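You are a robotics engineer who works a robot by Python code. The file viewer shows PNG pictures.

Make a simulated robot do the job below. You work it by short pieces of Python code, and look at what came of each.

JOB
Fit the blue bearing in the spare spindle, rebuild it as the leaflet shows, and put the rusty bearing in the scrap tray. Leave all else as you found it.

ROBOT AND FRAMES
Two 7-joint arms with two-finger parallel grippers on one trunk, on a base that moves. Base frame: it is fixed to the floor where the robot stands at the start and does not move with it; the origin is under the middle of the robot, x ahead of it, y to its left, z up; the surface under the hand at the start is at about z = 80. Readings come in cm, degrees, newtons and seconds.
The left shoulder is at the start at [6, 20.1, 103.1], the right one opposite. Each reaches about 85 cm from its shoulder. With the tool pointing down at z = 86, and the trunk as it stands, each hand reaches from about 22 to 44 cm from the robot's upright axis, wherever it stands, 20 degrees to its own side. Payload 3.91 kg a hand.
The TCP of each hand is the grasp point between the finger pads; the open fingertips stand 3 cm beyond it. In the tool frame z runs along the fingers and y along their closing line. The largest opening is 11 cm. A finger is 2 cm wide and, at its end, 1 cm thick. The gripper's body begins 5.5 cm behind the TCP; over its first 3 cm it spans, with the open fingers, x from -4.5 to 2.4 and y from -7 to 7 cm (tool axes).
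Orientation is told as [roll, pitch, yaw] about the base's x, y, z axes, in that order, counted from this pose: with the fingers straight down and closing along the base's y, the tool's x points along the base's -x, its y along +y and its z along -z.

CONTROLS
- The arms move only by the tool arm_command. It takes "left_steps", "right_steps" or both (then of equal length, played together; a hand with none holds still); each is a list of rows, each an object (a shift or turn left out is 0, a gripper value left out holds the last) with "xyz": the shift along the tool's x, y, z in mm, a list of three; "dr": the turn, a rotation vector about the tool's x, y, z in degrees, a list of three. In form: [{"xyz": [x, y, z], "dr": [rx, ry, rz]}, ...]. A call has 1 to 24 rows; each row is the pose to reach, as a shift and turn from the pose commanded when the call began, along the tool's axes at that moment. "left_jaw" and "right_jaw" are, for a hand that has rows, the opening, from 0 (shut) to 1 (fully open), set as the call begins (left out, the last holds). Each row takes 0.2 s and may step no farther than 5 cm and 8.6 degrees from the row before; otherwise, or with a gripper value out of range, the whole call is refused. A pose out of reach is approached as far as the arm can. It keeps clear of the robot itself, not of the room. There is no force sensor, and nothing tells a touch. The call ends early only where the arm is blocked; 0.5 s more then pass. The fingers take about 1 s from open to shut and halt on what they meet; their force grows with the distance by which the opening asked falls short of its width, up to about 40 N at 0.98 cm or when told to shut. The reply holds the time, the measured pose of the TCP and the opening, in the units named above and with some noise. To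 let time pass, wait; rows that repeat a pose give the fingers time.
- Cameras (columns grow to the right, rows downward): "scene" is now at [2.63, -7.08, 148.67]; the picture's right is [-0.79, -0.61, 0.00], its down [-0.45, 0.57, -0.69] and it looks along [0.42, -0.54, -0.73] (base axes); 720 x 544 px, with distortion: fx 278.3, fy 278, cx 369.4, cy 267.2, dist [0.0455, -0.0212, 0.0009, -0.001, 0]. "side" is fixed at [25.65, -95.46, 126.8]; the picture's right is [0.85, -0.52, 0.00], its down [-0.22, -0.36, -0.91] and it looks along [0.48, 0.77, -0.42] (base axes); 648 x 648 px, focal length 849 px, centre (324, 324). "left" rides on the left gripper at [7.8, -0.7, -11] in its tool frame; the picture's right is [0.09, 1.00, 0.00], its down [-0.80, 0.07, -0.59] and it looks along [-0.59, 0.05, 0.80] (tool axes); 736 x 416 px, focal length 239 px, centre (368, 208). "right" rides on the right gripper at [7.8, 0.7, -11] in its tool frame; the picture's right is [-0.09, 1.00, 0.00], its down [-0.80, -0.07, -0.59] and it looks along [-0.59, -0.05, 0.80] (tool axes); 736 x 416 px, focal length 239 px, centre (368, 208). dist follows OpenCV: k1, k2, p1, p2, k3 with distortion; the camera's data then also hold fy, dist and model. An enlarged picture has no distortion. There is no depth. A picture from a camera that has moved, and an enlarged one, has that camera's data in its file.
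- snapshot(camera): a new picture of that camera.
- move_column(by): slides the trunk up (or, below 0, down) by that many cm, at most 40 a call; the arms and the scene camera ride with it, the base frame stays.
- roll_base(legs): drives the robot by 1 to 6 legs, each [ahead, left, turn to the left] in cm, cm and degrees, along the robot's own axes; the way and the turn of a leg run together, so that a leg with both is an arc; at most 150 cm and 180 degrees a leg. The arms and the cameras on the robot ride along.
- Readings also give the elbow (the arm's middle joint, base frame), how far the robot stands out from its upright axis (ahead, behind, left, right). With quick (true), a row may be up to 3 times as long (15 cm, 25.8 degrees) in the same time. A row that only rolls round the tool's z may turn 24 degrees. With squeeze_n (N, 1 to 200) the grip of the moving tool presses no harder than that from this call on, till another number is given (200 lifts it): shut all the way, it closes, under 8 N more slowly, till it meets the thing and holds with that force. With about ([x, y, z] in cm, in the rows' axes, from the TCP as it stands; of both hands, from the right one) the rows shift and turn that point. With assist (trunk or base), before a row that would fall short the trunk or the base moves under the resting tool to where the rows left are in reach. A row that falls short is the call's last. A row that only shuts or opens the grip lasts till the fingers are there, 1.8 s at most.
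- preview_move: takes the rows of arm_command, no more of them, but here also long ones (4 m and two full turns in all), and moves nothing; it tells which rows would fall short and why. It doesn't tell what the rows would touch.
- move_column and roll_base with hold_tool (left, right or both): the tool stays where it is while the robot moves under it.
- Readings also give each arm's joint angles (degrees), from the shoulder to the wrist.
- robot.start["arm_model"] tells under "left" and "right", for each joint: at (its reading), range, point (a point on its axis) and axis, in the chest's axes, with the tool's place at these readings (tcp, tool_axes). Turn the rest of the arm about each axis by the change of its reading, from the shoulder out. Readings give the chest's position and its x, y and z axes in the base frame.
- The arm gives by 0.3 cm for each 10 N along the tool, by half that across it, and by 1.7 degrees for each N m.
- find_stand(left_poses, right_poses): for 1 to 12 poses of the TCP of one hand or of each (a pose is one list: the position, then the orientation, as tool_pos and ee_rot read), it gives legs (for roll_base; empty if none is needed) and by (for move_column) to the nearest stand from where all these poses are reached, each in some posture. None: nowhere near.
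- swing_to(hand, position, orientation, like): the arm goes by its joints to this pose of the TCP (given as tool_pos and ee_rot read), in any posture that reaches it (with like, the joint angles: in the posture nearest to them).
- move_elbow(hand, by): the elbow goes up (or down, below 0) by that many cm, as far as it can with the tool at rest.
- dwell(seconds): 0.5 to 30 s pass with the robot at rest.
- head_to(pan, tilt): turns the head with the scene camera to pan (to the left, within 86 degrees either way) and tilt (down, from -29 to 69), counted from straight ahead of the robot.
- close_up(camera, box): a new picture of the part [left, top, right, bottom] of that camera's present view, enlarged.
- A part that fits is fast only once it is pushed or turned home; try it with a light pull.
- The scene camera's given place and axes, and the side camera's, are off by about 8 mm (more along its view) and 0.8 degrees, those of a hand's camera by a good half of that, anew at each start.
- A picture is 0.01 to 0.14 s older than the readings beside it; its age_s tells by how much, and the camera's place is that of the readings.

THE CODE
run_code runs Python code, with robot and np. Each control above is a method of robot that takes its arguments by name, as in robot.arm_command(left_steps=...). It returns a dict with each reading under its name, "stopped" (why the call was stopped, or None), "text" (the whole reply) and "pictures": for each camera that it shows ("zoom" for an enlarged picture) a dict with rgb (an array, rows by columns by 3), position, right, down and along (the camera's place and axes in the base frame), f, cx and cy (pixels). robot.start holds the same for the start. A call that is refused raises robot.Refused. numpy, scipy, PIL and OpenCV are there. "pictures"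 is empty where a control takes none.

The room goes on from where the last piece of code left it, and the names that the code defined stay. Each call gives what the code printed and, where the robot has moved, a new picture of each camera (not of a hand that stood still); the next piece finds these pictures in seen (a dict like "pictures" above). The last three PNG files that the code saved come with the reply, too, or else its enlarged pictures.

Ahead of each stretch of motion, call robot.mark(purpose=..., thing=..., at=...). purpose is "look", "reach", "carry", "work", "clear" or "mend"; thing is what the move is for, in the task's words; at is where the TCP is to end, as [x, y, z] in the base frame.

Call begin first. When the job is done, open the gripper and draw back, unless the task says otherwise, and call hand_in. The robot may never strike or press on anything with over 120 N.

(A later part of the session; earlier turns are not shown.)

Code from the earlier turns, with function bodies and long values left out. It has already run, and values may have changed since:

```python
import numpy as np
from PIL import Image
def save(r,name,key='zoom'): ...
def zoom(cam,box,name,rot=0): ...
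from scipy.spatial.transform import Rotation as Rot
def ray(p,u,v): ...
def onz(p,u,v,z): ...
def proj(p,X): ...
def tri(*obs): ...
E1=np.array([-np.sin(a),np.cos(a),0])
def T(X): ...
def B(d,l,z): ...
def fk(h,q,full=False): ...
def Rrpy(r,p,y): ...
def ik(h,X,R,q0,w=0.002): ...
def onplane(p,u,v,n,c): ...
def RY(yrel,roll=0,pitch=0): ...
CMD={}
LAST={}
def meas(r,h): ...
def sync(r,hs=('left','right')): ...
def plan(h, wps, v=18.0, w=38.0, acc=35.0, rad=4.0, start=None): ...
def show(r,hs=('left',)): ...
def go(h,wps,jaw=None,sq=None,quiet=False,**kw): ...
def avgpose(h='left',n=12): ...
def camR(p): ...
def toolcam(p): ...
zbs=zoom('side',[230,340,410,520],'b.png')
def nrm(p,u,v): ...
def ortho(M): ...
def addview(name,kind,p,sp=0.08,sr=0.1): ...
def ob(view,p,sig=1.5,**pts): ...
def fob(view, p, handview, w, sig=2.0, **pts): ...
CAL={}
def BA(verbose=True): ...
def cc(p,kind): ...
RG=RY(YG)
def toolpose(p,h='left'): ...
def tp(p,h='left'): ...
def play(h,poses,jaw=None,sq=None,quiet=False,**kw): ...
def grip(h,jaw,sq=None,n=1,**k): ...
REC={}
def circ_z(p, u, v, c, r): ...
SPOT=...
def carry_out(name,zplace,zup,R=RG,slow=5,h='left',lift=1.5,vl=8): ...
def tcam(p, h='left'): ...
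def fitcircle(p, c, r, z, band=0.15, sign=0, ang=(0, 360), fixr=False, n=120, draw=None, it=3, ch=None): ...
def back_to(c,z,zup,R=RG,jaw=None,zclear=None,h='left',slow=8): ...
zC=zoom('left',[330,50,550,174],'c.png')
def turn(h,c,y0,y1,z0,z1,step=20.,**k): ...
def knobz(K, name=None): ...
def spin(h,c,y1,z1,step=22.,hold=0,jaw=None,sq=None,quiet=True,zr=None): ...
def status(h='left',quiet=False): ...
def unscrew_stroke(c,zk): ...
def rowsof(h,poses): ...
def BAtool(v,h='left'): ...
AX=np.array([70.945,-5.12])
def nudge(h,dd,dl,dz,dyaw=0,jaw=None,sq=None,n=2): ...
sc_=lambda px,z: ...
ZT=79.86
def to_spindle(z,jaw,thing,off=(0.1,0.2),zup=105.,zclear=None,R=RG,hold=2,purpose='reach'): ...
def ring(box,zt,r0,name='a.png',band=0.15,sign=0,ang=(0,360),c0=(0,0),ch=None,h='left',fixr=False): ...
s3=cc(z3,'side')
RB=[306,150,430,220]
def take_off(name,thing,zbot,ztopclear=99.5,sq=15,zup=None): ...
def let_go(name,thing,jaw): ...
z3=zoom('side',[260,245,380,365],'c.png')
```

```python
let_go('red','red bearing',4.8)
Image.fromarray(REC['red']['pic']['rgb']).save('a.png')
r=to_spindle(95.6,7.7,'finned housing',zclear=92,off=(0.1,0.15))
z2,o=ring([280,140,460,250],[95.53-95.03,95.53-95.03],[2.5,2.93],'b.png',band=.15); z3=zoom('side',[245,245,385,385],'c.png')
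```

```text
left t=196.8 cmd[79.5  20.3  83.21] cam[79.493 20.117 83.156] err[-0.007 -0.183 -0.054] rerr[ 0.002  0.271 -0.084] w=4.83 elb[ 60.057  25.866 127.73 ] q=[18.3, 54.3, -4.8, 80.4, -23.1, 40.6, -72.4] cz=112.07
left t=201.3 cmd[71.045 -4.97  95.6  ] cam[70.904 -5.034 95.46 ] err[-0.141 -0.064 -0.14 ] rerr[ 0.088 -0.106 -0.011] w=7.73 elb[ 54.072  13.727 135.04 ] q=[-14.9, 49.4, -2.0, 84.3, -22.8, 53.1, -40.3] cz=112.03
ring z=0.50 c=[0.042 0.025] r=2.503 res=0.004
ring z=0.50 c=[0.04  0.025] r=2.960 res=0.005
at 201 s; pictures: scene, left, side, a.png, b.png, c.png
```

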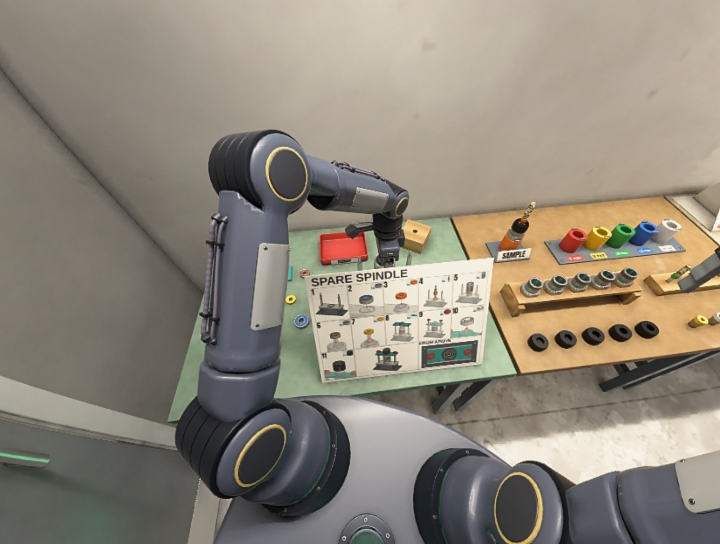

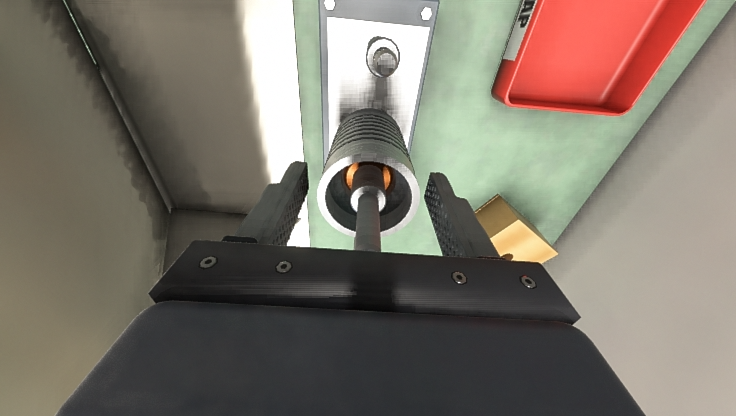

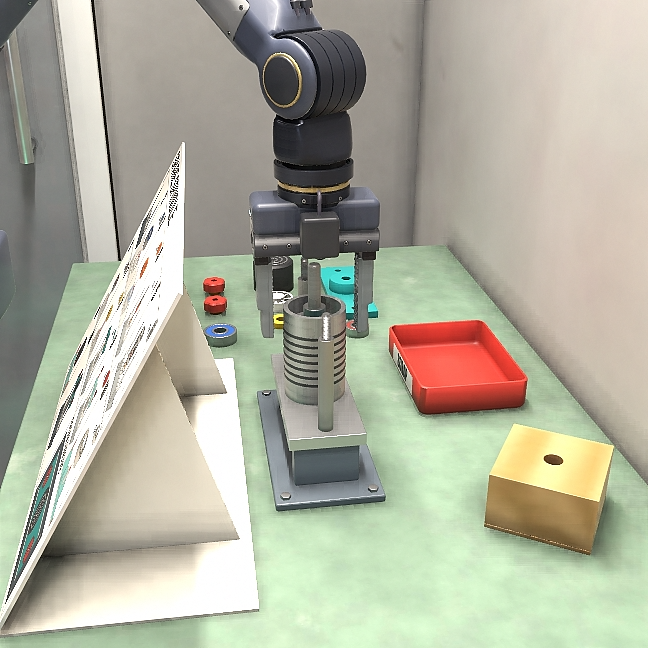

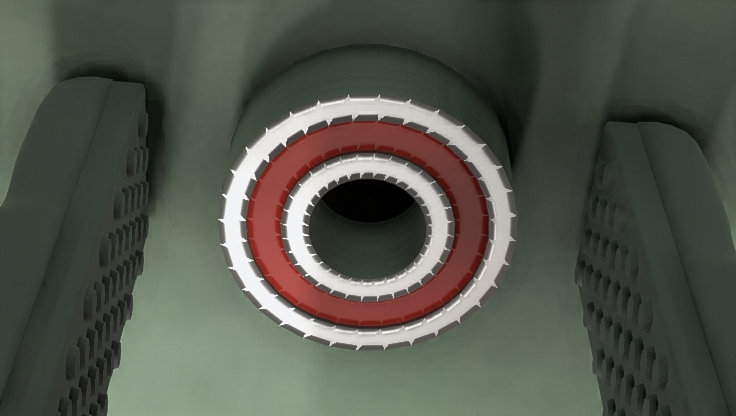

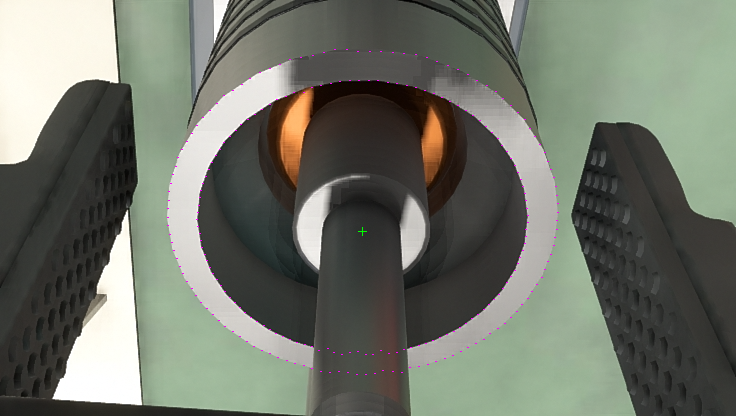

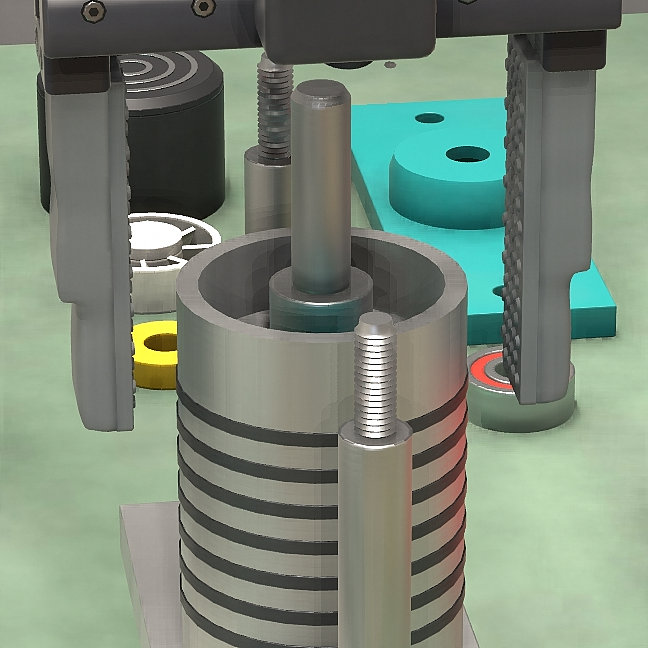

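```python
r=grip('left',0,28)
p=T(CMD['left'][0]); R=CMD['left'][1]; HB=[280,100,460,250]
REC['hous']=dict(pick=CMD['left'],cam=LAST['left'],w=r['left_grip_width'],hold=robot.close_up(camera='left',box=HB)['pictures']['zoom'])
robot.mark(purpose='carry',thing='finned housing',at=list(B(*SPOT['hous'],89.4)))
r=go('left',[(B(p[0],p[1],p[2]+4.5),R)],v=4)
z3=zoom('side',[235,245,415,425],'c.png'); zoom('left',HB,'b.png');
```

```text
left t=203.0 cmd[71.045 -4.97  95.6  ] cam[70.95  -5.15  95.463] err[-0.095 -0.18  -0.137] rerr[ 0.134 -0.047 -0.083] w=5.9 elb[ 54.072  13.727 135.04 ] q=[-14.9, 49.5, -2.0, 84.3, -22.8, 53.2, -40.3] cz=112.02
left t=204.9 cmd[ 71.045  -4.97  100.1  ] cam[70.909 -5.018 99.915] err[-0.136 -0.048 -0.185] rerr[ 0.042 -0.024 -0.097] w=5.9 elb[ 52.716  15.101 136.7  ] q=[-15.8, 45.2, -1.0, 82.8, -21.8, 59.3, -41.2] cz=112.02
at 205 s; pictures: scene, left, side, c.png, b.png
```

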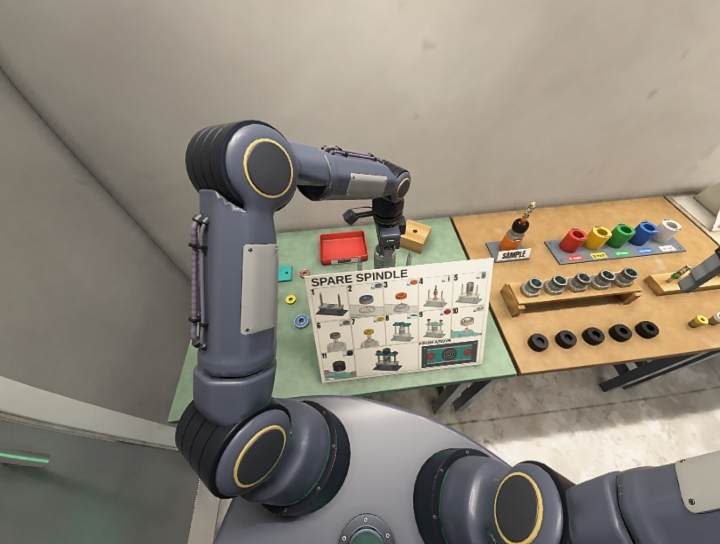

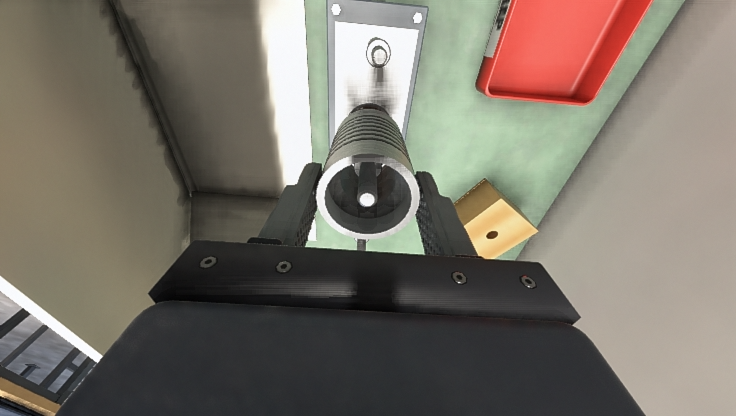

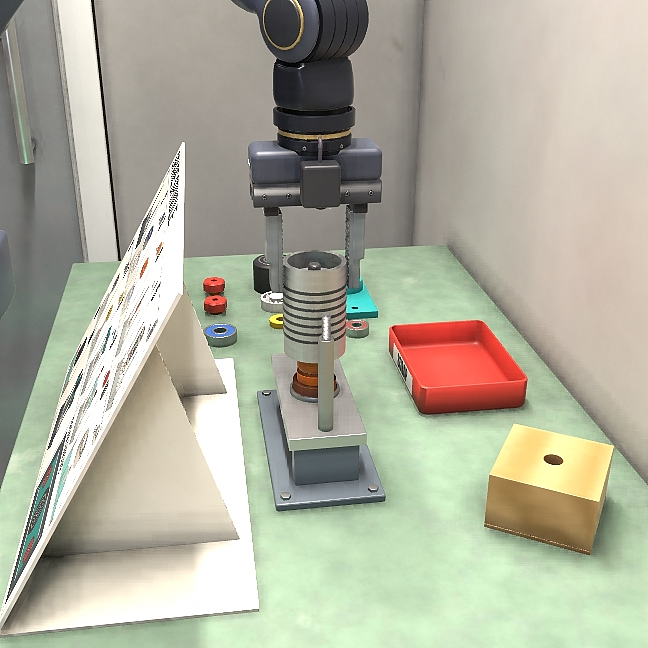

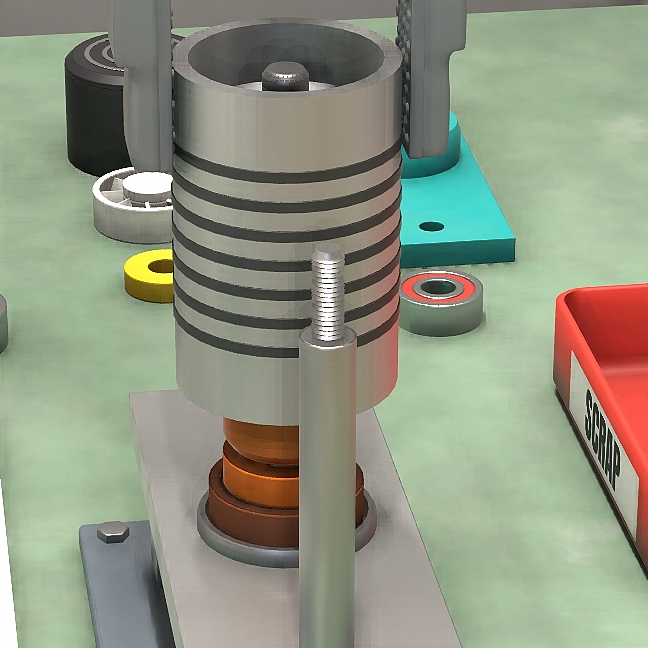

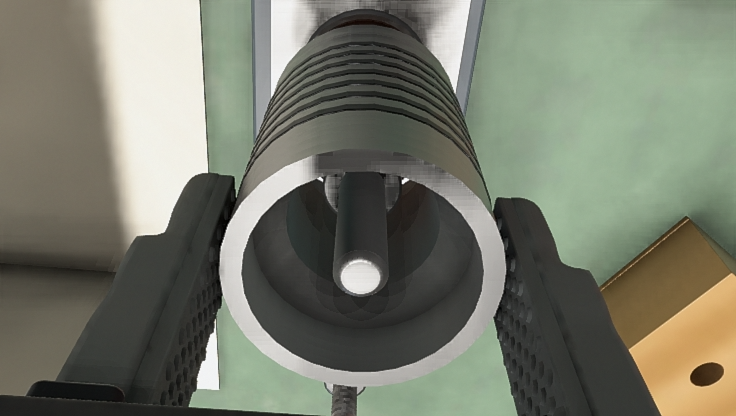

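```python
p=T(CMD['left'][0]); R=CMD['left'][1]; s=SPOT['hous']=(88.0,21.0)
zpl=95.6-(86.04-ZT)+0.05
ps=plan('left',[(B(p[0],p[1],109.6),R,7),(B(p[0],p[1],112.5),R),(B(79,9,111),R),(B(*s,100),R),(B(*s,zpl+1.3),R),(B(*s,zpl+0.03),R,4)],rad=2.5)
print(len(ps),robot.preview_move(left_steps=rowsof('left',ps[::2]+[ps[-1]]))['text'])
r=play('left',ps)
zoom('left',HB,'a.png'); z4=zoom('side',[260,245,380,365],'b.png'); z3=zoom('side',[260,320,370,430],'c.png')
```

```text
24 every row is in reach
left t=210.9 cmd[88.  21.  89.5] cam[87.959 20.839 89.416] err[-0.041 -0.161 -0.084] rerr[-0.052  0.083 -0.053] w=5.9 elb[ 60.975  24.975 125.44 ] q=[18.2, 58.2, -2.8, 56.0, -19.0, 60.2, -79.5] cz=111.97
at 211 s; pictures: scene, left, side, a.png, b.png, c.png
```

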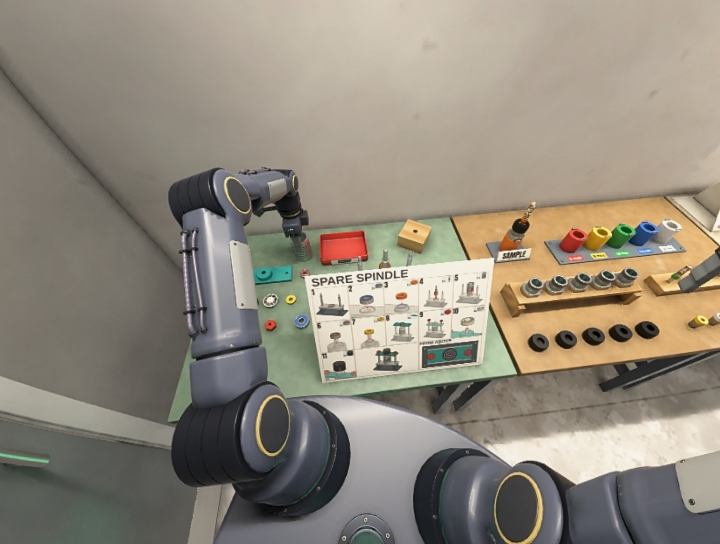

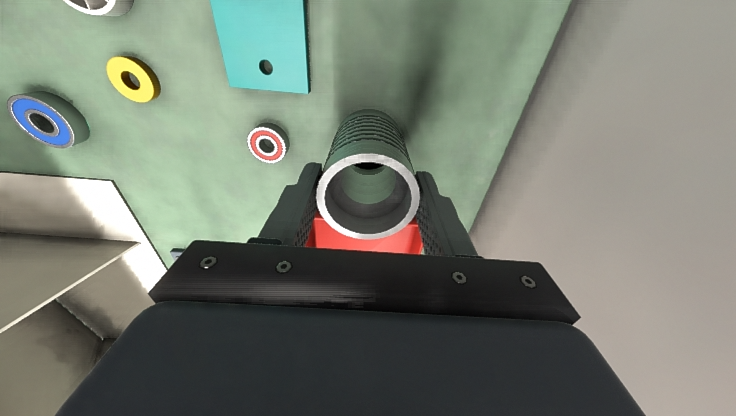

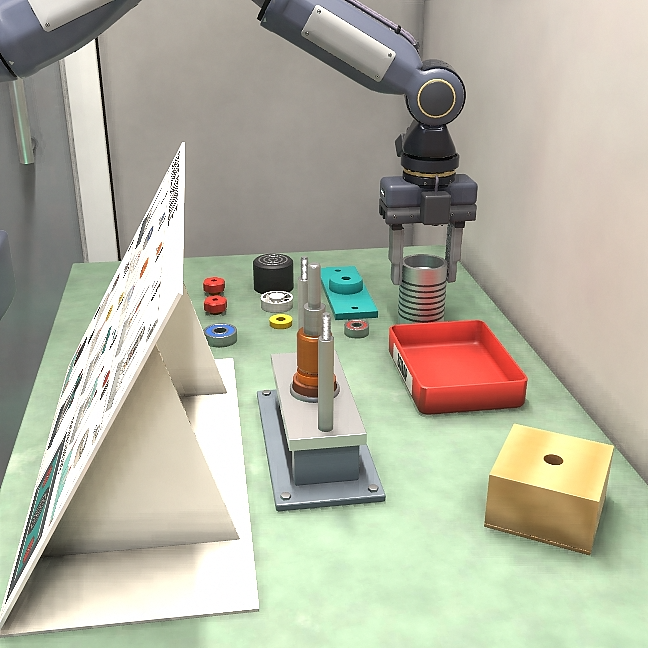

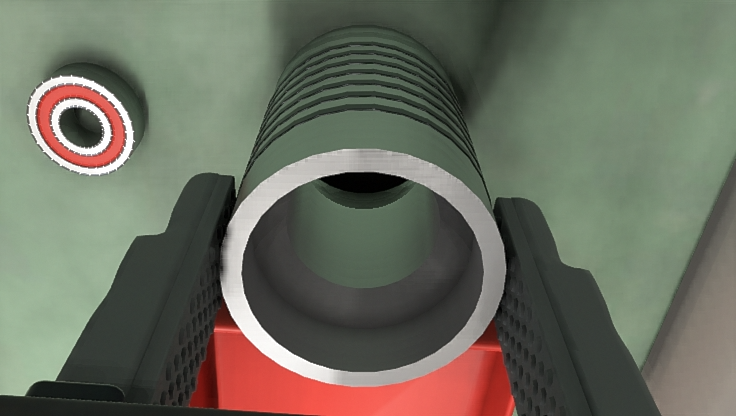

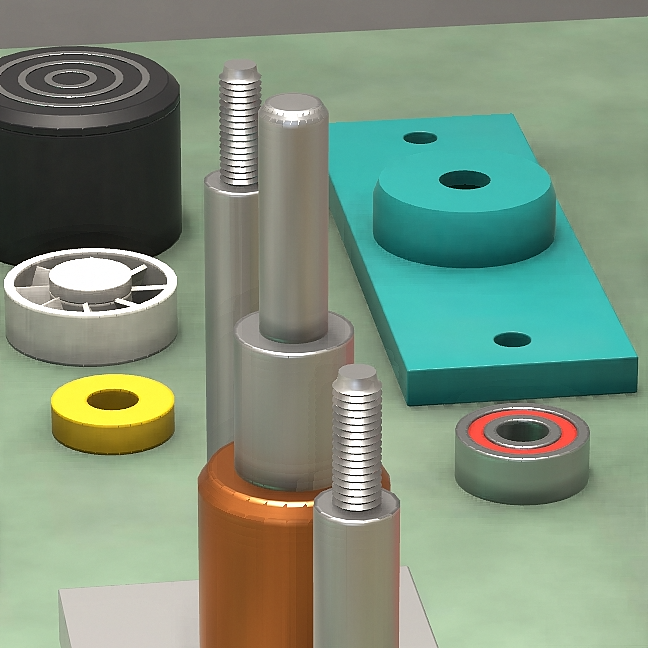

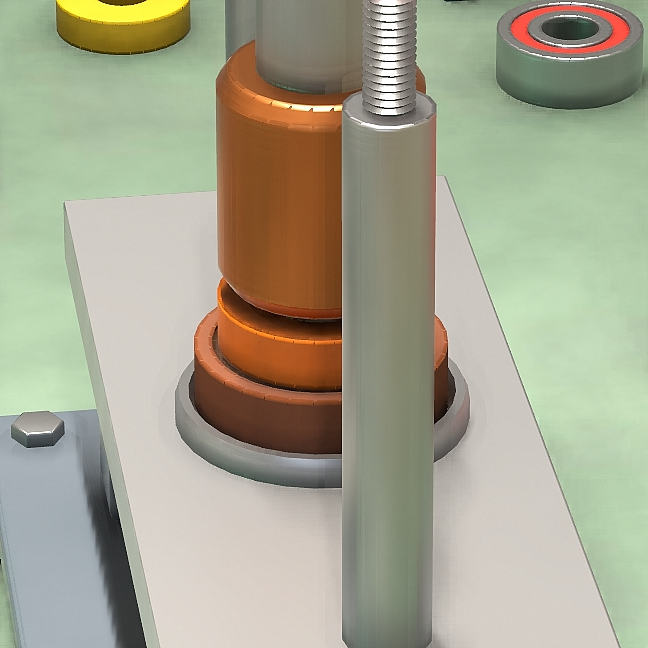

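```python
RB0=RB; RB=HB; let_go('hous','finned housing',7.7); RB=RB0
Image.fromarray(REC['hous']['pic']['rgb']).save('a.png')
s3=cc(z3,'side'); s4=cc(z4,'side'); sc_=lambda s,px,z: px/s['f']*((B(*AX,z)-s['position'])@s['along'])
print('tip',T(onplane(s4,293.5,103,E1,AX[1])),'shoulder',circ_z(s4,295,355,AX,1.0),'dia',sc_(s4,354-234,94),'rotor top',circ_z(s4,295,491,AX,1.03))
print('rotor dia',sc_(s3,426-216,91),'bot',circ_z(s3,322,307,AX,1.7))
print('orange dia',sc_(s3,2*(322-217.5),88),'top',circ_z(s3,322,342,AX,1.7),'bot',circ_z(s3,322,391,AX,1.7))
print('rusty dia',sc_(s3,448-194,87),'top',circ_z(s3,322,404,AX,2.1))
print('ring dia',sc_(s3,470-175,86.3),'top',circ_z(s3,322,459,AX,2.42),'bot',circ_z(s3,322,487,AX,2.42))
RR=RY(1.3)
X0=T(CMD['right'][0]); print(X0)
wp=[(B(62,-20,119),RY(-5)),(B(*AX,112),RR),(B(*AX,98.4),RR)]
ps=plan('right',wp); print(len(ps)); print(robot.preview_move(right_steps=rowsof('right',ps))['text'])
ps2=[(B(*AX,112),RR),(B(*AX,98.4),RR),(B(*AX,116),RR),(B(74,-30,116),RR),(B(74,-30,106),RR)]
print(robot.preview_move(right_steps=rowsof('right',ps2))['text'])
```

```text
left t=211.6 cmd[88.  21.  89.5] cam[87.984 20.801 89.463] err[-0.016 -0.199 -0.037] rerr[-0.031  0.105 -0.054] w=7.67 elb[ 60.975  24.975 125.44 ] q=[18.2, 58.3, -2.8, 55.8, -19.0, 60.4, -79.5] cz=111.98
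tip [70.947 -5.12  99.233] shoulder [70.842 -6.115 95.015] dia 2.0868537548161874 rotor top [70.831 -6.144 92.451]
rotor dia 3.4005481013023275 bot [70.746 -6.808 88.978]
orange dia 3.4369961012506822 top [70.744 -6.808 88.34 ] bot [70.741 -6.808 87.44 ]
rusty dia 4.198344282350652 top [70.694 -7.205 87.423]
ring dia 4.893366912772867 top [70.653 -7.522 86.589] bot [70.652 -7.522 86.069]
[ 41.    -53.893 119.82 ]
23
every row is in reach
every row is in reach
at 212 s; pictures: scene, left, side, a.png
```

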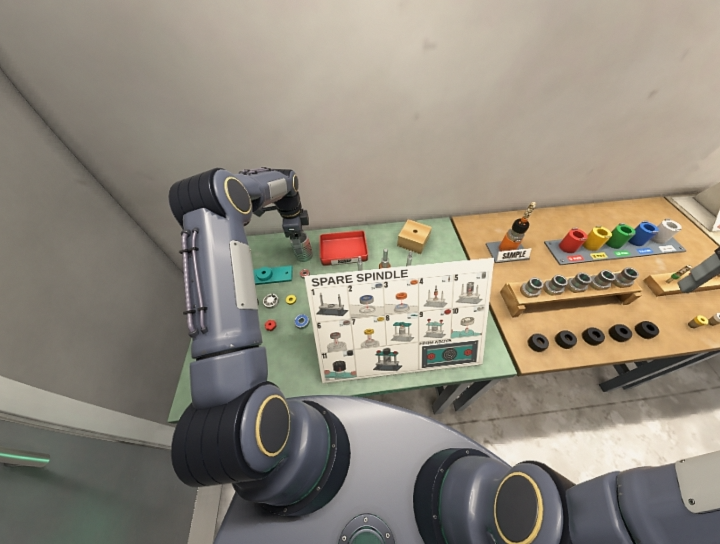

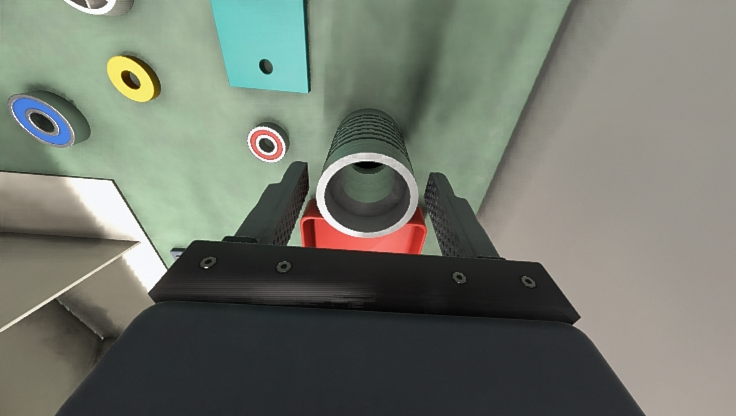

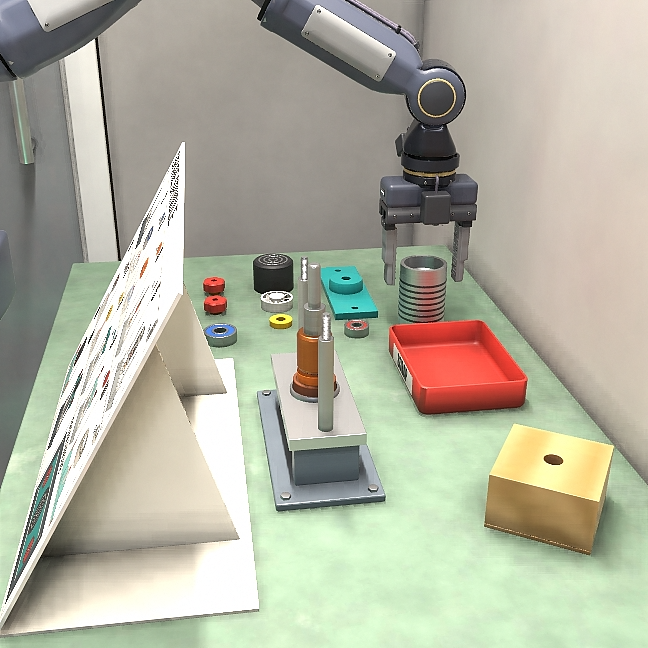

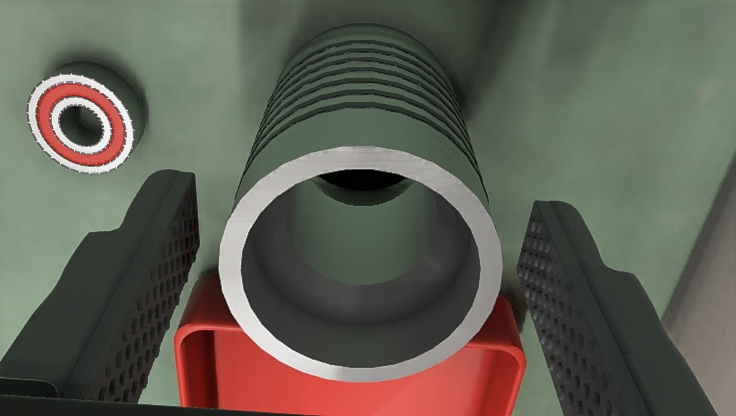

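```python
def play2(pl,pr,jl=None,jr=None,sq=None):
    n=max(len(pl),len(pr)); pl=pl+[pl[-1]]*(n-len(pl)); pr=pr+[pr[-1]]*(n-len(pr))
    nc=int(np.ceil(n/24)); sz=int(np.ceil(n/nc))
    for i in range(0,n,sz):
        a=dict(left_steps=rowsof('left',pl[i:i+sz]),right_steps=rowsof('right',pr[i:i+sz]))
        if i==0:
            if jl is not None: a['left_jaw']=jl/11.
            if jr is not None: a['right_jaw']=jr/11.
            if sq is not None: a['squeeze_n']=sq
        r=robot.arm_command(**a); LAST['r']=r
        if r['stopped']: print(r['text']); raise RuntimeError('stopped')
        CMD['left']=pl[i:i+sz][-1]; CMD['right']=pr[i:i+sz][-1]
    for h in ('left','right'): print(h,T(CMD[h][0]),end=' '); status(h)
    return r
robot.mark(purpose='reach',thing='shaft',at=list(B(*AX,98.4)))
p=T(CMD['left'][0])
pl=plan('left',[(B(p[0],p[1],97),None),(B(79,19,103),RG)])
pr=plan('right',[(B(62,-20,119),RY(-5)),(B(*AX,112),RR),(B(*AX,103.3),RR,12)])
r=play2(pl,pr+[pr[-1]],jr=3.6)
zR1=zoom('right',[300,110,440,215],'a.png'); zR2=zoom('right',[150,20,590,268],'b.png'); z3=zoom('side',[255,215,375,335],'c.png')
```

```text
left [ 79.  19. 103.] t=217.2 yaw=-89 z=103.00 err[-0.004 -0.012  0.031] rerr[-0.101  0.111 -0.101] w=7.67 q7=-72.7 elb[ 51.742  26.906 137.63 ]
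right [ 70.945  -5.12  103.3  ] t=217.2 yaw=-89 z=103.30 err[-0.134  0.104  0.086] rerr[-0.101 -0.051 -0.061] w=3.67 q7=21.9 elb[ 42.904 -16.726 132.79 ]
at 217 s; pictures: scene, right, left, side, a.png, b.png, c.png
```

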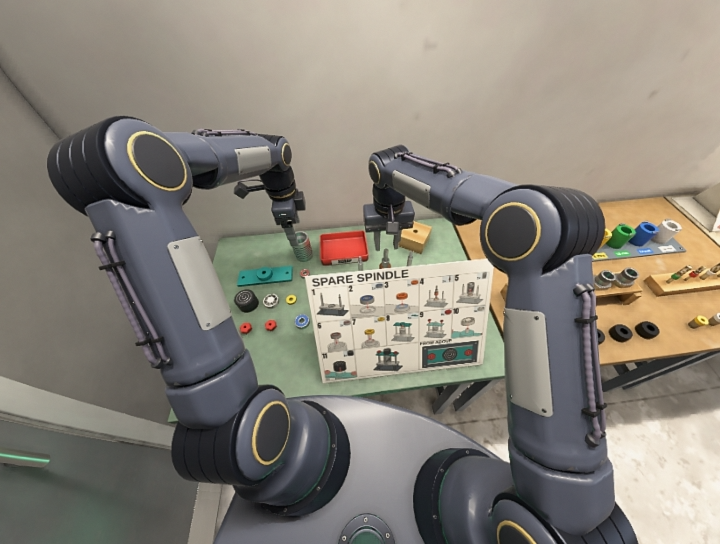

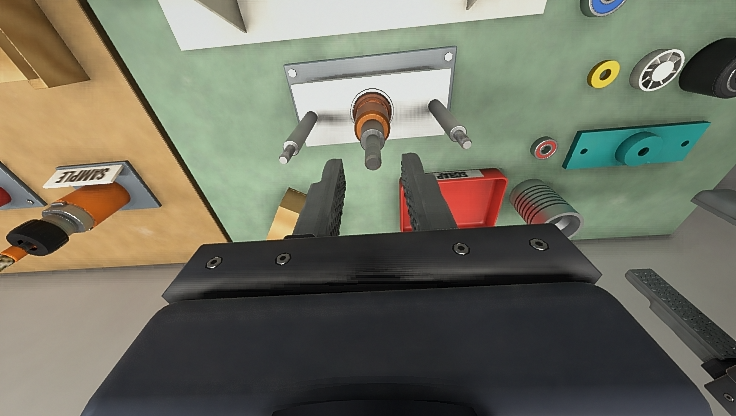

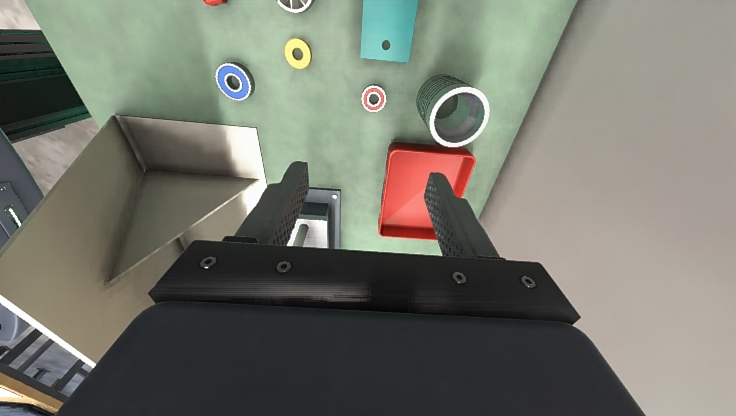

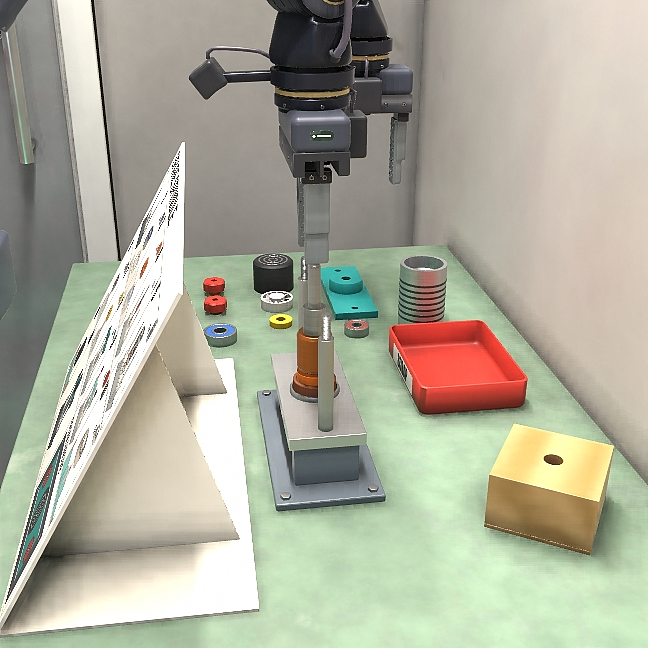

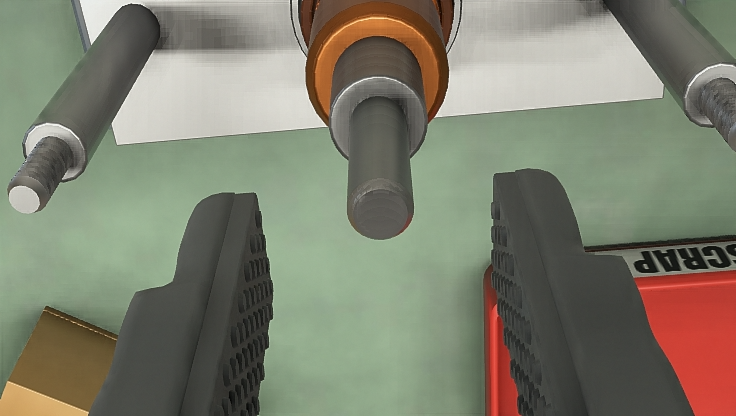

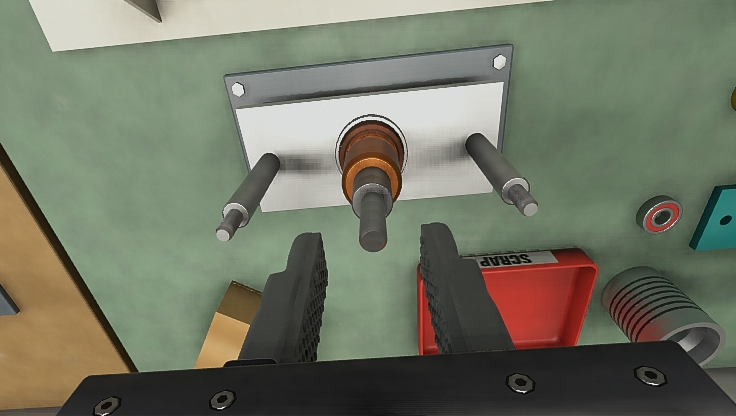

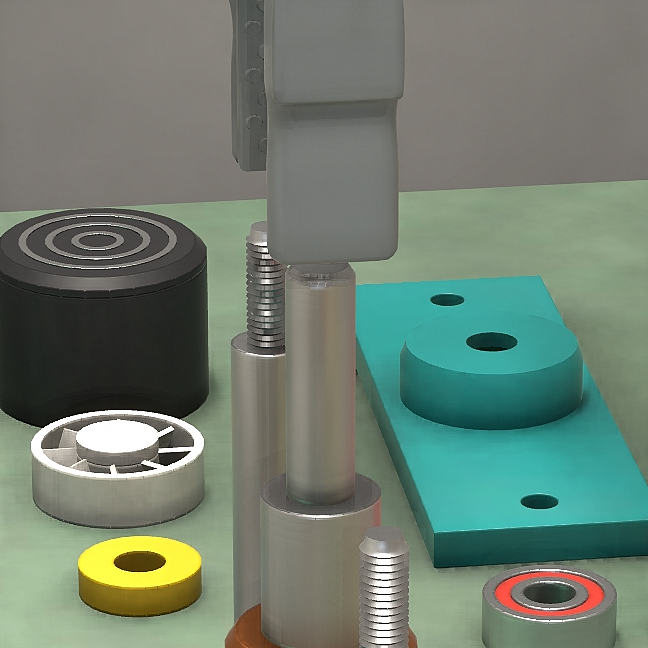

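```python
zR3=zoom('right',[270,35,400,108],'a.png'); zR4=zoom('right',[380,30,510,160],'b.png'); zR5=zoom('right',[310,140,434,210],'c.png')
```

```text
at 217 s; pictures: a.png, b.png, c.png
```

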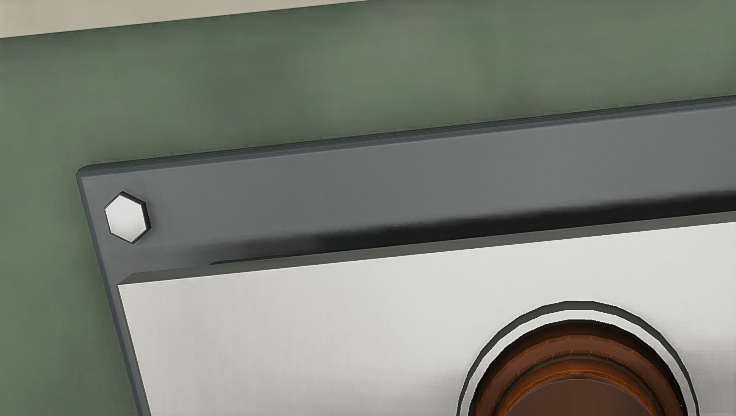

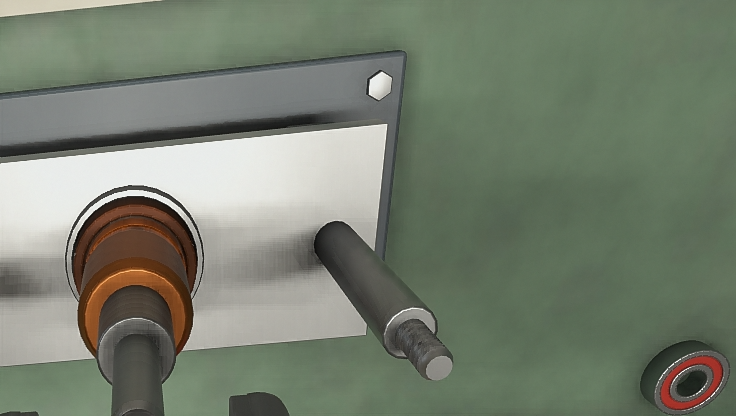

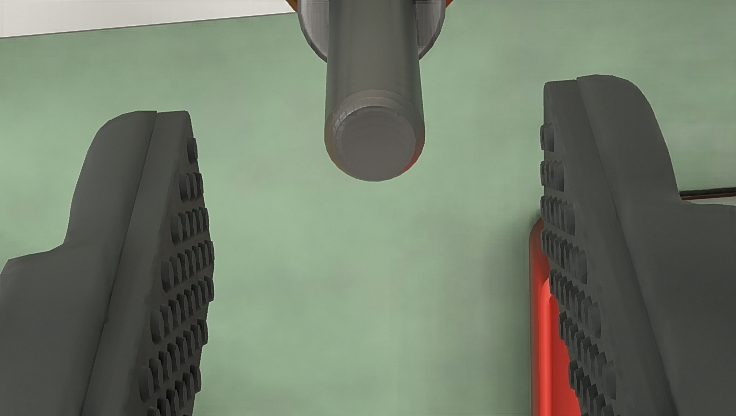

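```python
addview('R1','right',zR1,0.06,0.12)
ob('R1',zR1,sR=(24,199.5),bpNR=(117,145)); ob('R1',zR5,tip=(375.5,142)); ob('R1',zR3,boltNL=(125.5,217.5),bpNL=(117.5,285)); ob('R1',zR4,boltFL=(380,86),sL=(439,368),bpFL=(387,124.5),bpFR=(366,335))
ob('R1',zR2,stand=(51.5,51.5))
ob('side',zbs,boltNL=(201,559),bpNL=(214,360),bpFL=(147,50.5)); ob('side',z4,sR=(357,371),bpFR=(408,567.5)); ob('L7',zC,bpFR=(82,133))
fob('R1',zR5,'R1',3.67,pm=(190,110.5),pp=(544,82.5))
fob('side',z3,'R1',3.67,sig=3,pp=(240,170))
BA()
X,R=BAtool('R1','right'); print(T(X),T(X-CMD['right'][0]),T(Rot.from_matrix(R@RR.T).as_rotvec(degrees=True)))
P=CAL['P']; print('tip in tool',R.T@(P['tip']-X))
```

```text
left [ 0.129 -0.116  0.108  0.295 -0.499 -0.058] +- [0.032 0.031 0.051 0.108 0.109 0.079]
right [-0.291  0.371  0.177 -0.429 -0.115 -0.064] +- [0.049 0.048 0.094 0.18  0.171 0.155]
side [-0.16   0.326 -0.662 -0.038  0.098 -0.047] +- [0.124 0.229 0.223 0.165 0.081 0.101]
scene [ 0.773  0.878  1.167 -0.654 -0.544 -0.212] +- [0.237 0.232 0.382 0.179 0.183 0.231]
fin [0.965 0.077]
L2 [-0.015  0.037 -0.007  0.097 -0.045  0.037]
L0 [ 0.038  0.004  0.029  0.003 -0.034  0.001]
L3 [-0.016  0.027 -0.033  0.042  0.094 -0.084]
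L4 [-0.009  0.005 -0.001  0.004  0.007 -0.006]
L5 [-0.  0. -0.  0.  0. -0.]
L6 [-0.004 -0.015 -0.029  0.017  0.031  0.011]
L7 [ 0.043  0.006  0.097 -0.041 -0.004 -0.079]
L8 [ 0.026  0.006 -0.008 -0.012  0.027  0.05 ]
R1 [-0.02  -0.061  0.006 -0.069 -0.009 -0.03 ]
bA [ 88.682 -12.417  85.326] [0.079 0.074 0.087]
bB [ 96.258 -17.175  85.322] [0.095 0.091 0.093]
bC [ 91.521 -24.748  85.352] [0.09  0.099 0.093]
bD [ 83.961 -19.993  85.321] [0.076 0.083 0.086]
blue [61.991 20.225 81.211] [0.064 0.122 0.13 ]
boltFL [66.713  4.298 80.964] [0.048 0.057 0.098]
boltFR [74.713  4.507 80.692] [0.058 0.054 0.257]
boltNL [ 67.149 -14.7    80.927] [0.063 0.068 0.084]
boltNR [ 75.149 -14.476  80.911] [0.064 0.069 0.083]
bpFL [67.263  3.261 86.076] [0.06  0.075 0.093]
bpFR [74.206  3.445 86.016] [0.051 0.054 0.075]
bpNL [ 67.664 -13.643  86.042] [0.056 0.06  0.071]
bpNR [ 74.605 -13.455  86.057] [0.054 0.059 0.068]
cap [ 70.943  -5.085 100.398] [0.035 0.037 0.044]
capT [69.941 36.792 84.19 ] [0.07  0.102 0.118]
fanhub [70.935 -5.083 99.638] [0.036 0.039 0.039]
hole [ 90.095 -18.568  85.357] [0.08  0.085 0.085]
kL [70.775  1.9   97.962] [0.032 0.035 0.045]
kR [ 71.103 -12.092  97.974] [0.042 0.046 0.043]
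plFL [67.865  3.311 96.052] [0.032 0.04  0.052]
plFR [73.607  3.442 96.074] [0.037 0.036 0.051]
plNL [ 68.258 -13.661  96.04 ] [0.047 0.049 0.047]
plNR [ 74.024 -13.502  96.04 ] [0.045 0.051 0.048]
sL [70.783  1.902 97.37 ] [0.033 0.036 0.047]
sR [ 71.104 -12.116  97.382] [0.045 0.055 0.046]
stand [ 63.936 -27.646  80.176] [0.087 0.092 0.105]
tip [70.941 -5.122 99.237] [0.032 0.034 0.036]
rms 0.42104045332089035 []
[ 70.818  -5.144 103.323] [-0.127 -0.024  0.023] [-0.163 -0.037 -0.052]
tip in tool [-0.121  0.031  4.086]
at 217 s; pictures: none, as the robot has not moved
```

```python
AX=np.array([70.94,-5.10]); KL=np.array([70.78,1.90]); KR=np.array([71.10,-12.10])
cS=np.array([70.945+0.13,-5.12+0.03])
ps=plan('right',[(B(*cS,98.4),RR)],v=8); r=play('right',ps+[ps[-1]])
zR=zoom('right',[306,130,430,230],'a.png'); z3=zoom('side',[255,235,375,355],'c.png')
tc=tcam(zR,'right'); im=Image.fromarray(zR['rgb'])
print(fitcircle(tc,(0,0),1.0,98.4-95.03,band=.12,ang=(-120,120),draw=im), fitcircle(tc,(0,0),0.45,98.4-99.24,band=.1,draw=im)); im.save('a.png')
```

```text
right t=218.5 cmd[71.075 -5.09  98.4  ] cam[70.871 -5.11  98.34 ] err[-0.204 -0.02  -0.06 ] rerr[-0.187  0.016 -0.153] w=3.67 elb[ 44.335 -16.64  130.86 ] q=[-31.3, 64.3, 3.3, 61.3, -21.6, 67.2, 22.4] cz=112.03
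(array([-0.039, -0.004]), np.float64(1.0512000210872483), 0.00876071480173235) (array([-0.037, -0.029]), np.float64(0.485868553225636), 0.005137344750085288)
at 219 s; pictures: scene, right, side, c.png, a.png
```

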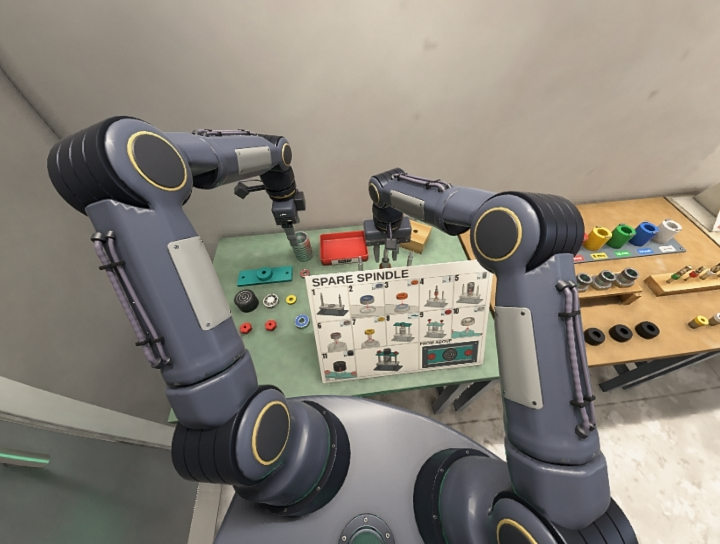

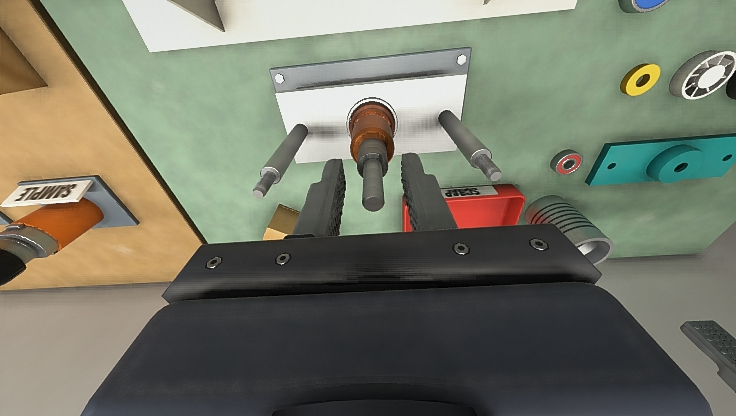

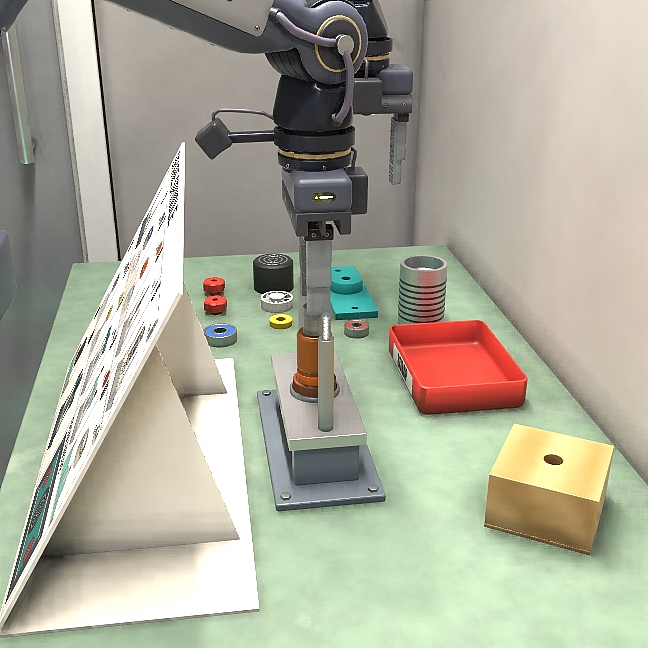

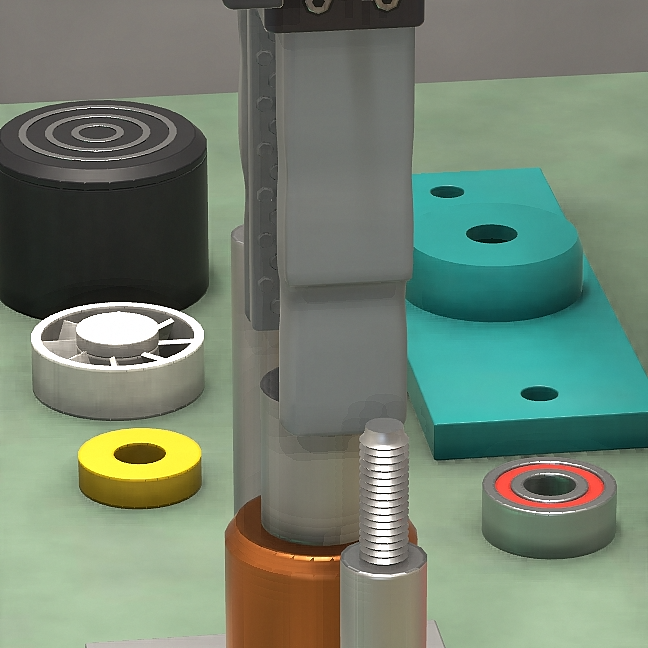

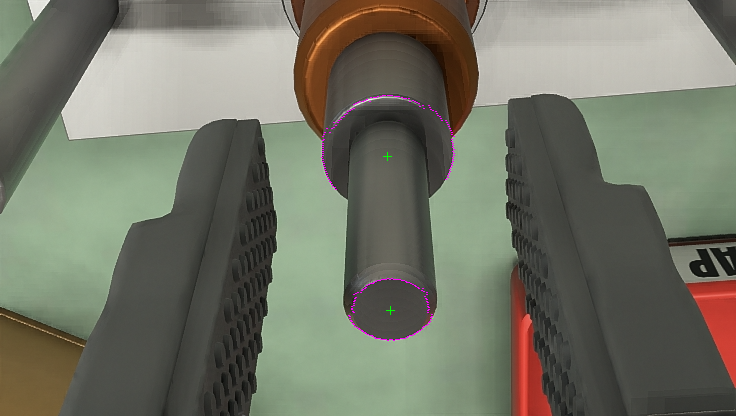

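```python
r=grip('right',0,30)
SB=[260,320,370,430]; RBX=[311,80,435,150]
REC['shaft']=dict(pick=CMD['right'],cam=LAST['right'],w=r['right_grip_width'],side=zoom('side',SB,'a.png'),hold=robot.close_up(camera='right',box=RBX)['pictures']['zoom'],wide=robot.snapshot(camera='right')['pictures']['right'])
robot.mark(purpose='carry',thing='shaft',at=list(B(74,-30,108)))
p=T(CMD['right'][0])
r=go('right',[(B(p[0],p[1],p[2]+3.5),RR)],v=3.5)
z3=zoom('side',SB,'c.png'); zoom('right',RBX,'b.png');
```

```text
right t=220.3 cmd[71.075 -5.09  98.4  ] cam[70.948 -5.051 98.509] err[-0.127  0.039  0.109] rerr[-0.044  0.157 -0.018] w=1.19 elb[ 44.369 -16.471 131.33 ] q=[-31.2, 64.4, 3.4, 61.1, -21.5, 67.5, 22.3] cz=112.03
right t=221.9 cmd[ 71.075  -5.09  101.9  ] cam[ 70.81   -5.041 101.993] err[-0.265  0.049  0.093] rerr[-0.176  0.211 -0.057] w=1.19 elb[ 43.283 -16.665 132.42 ] q=[-32.2, 61.8, 3.7, 59.3, -20.9, 71.9, 21.8] cz=112.02
at 222 s; pictures: scene, right, side, a.png, c.png, b.png
```

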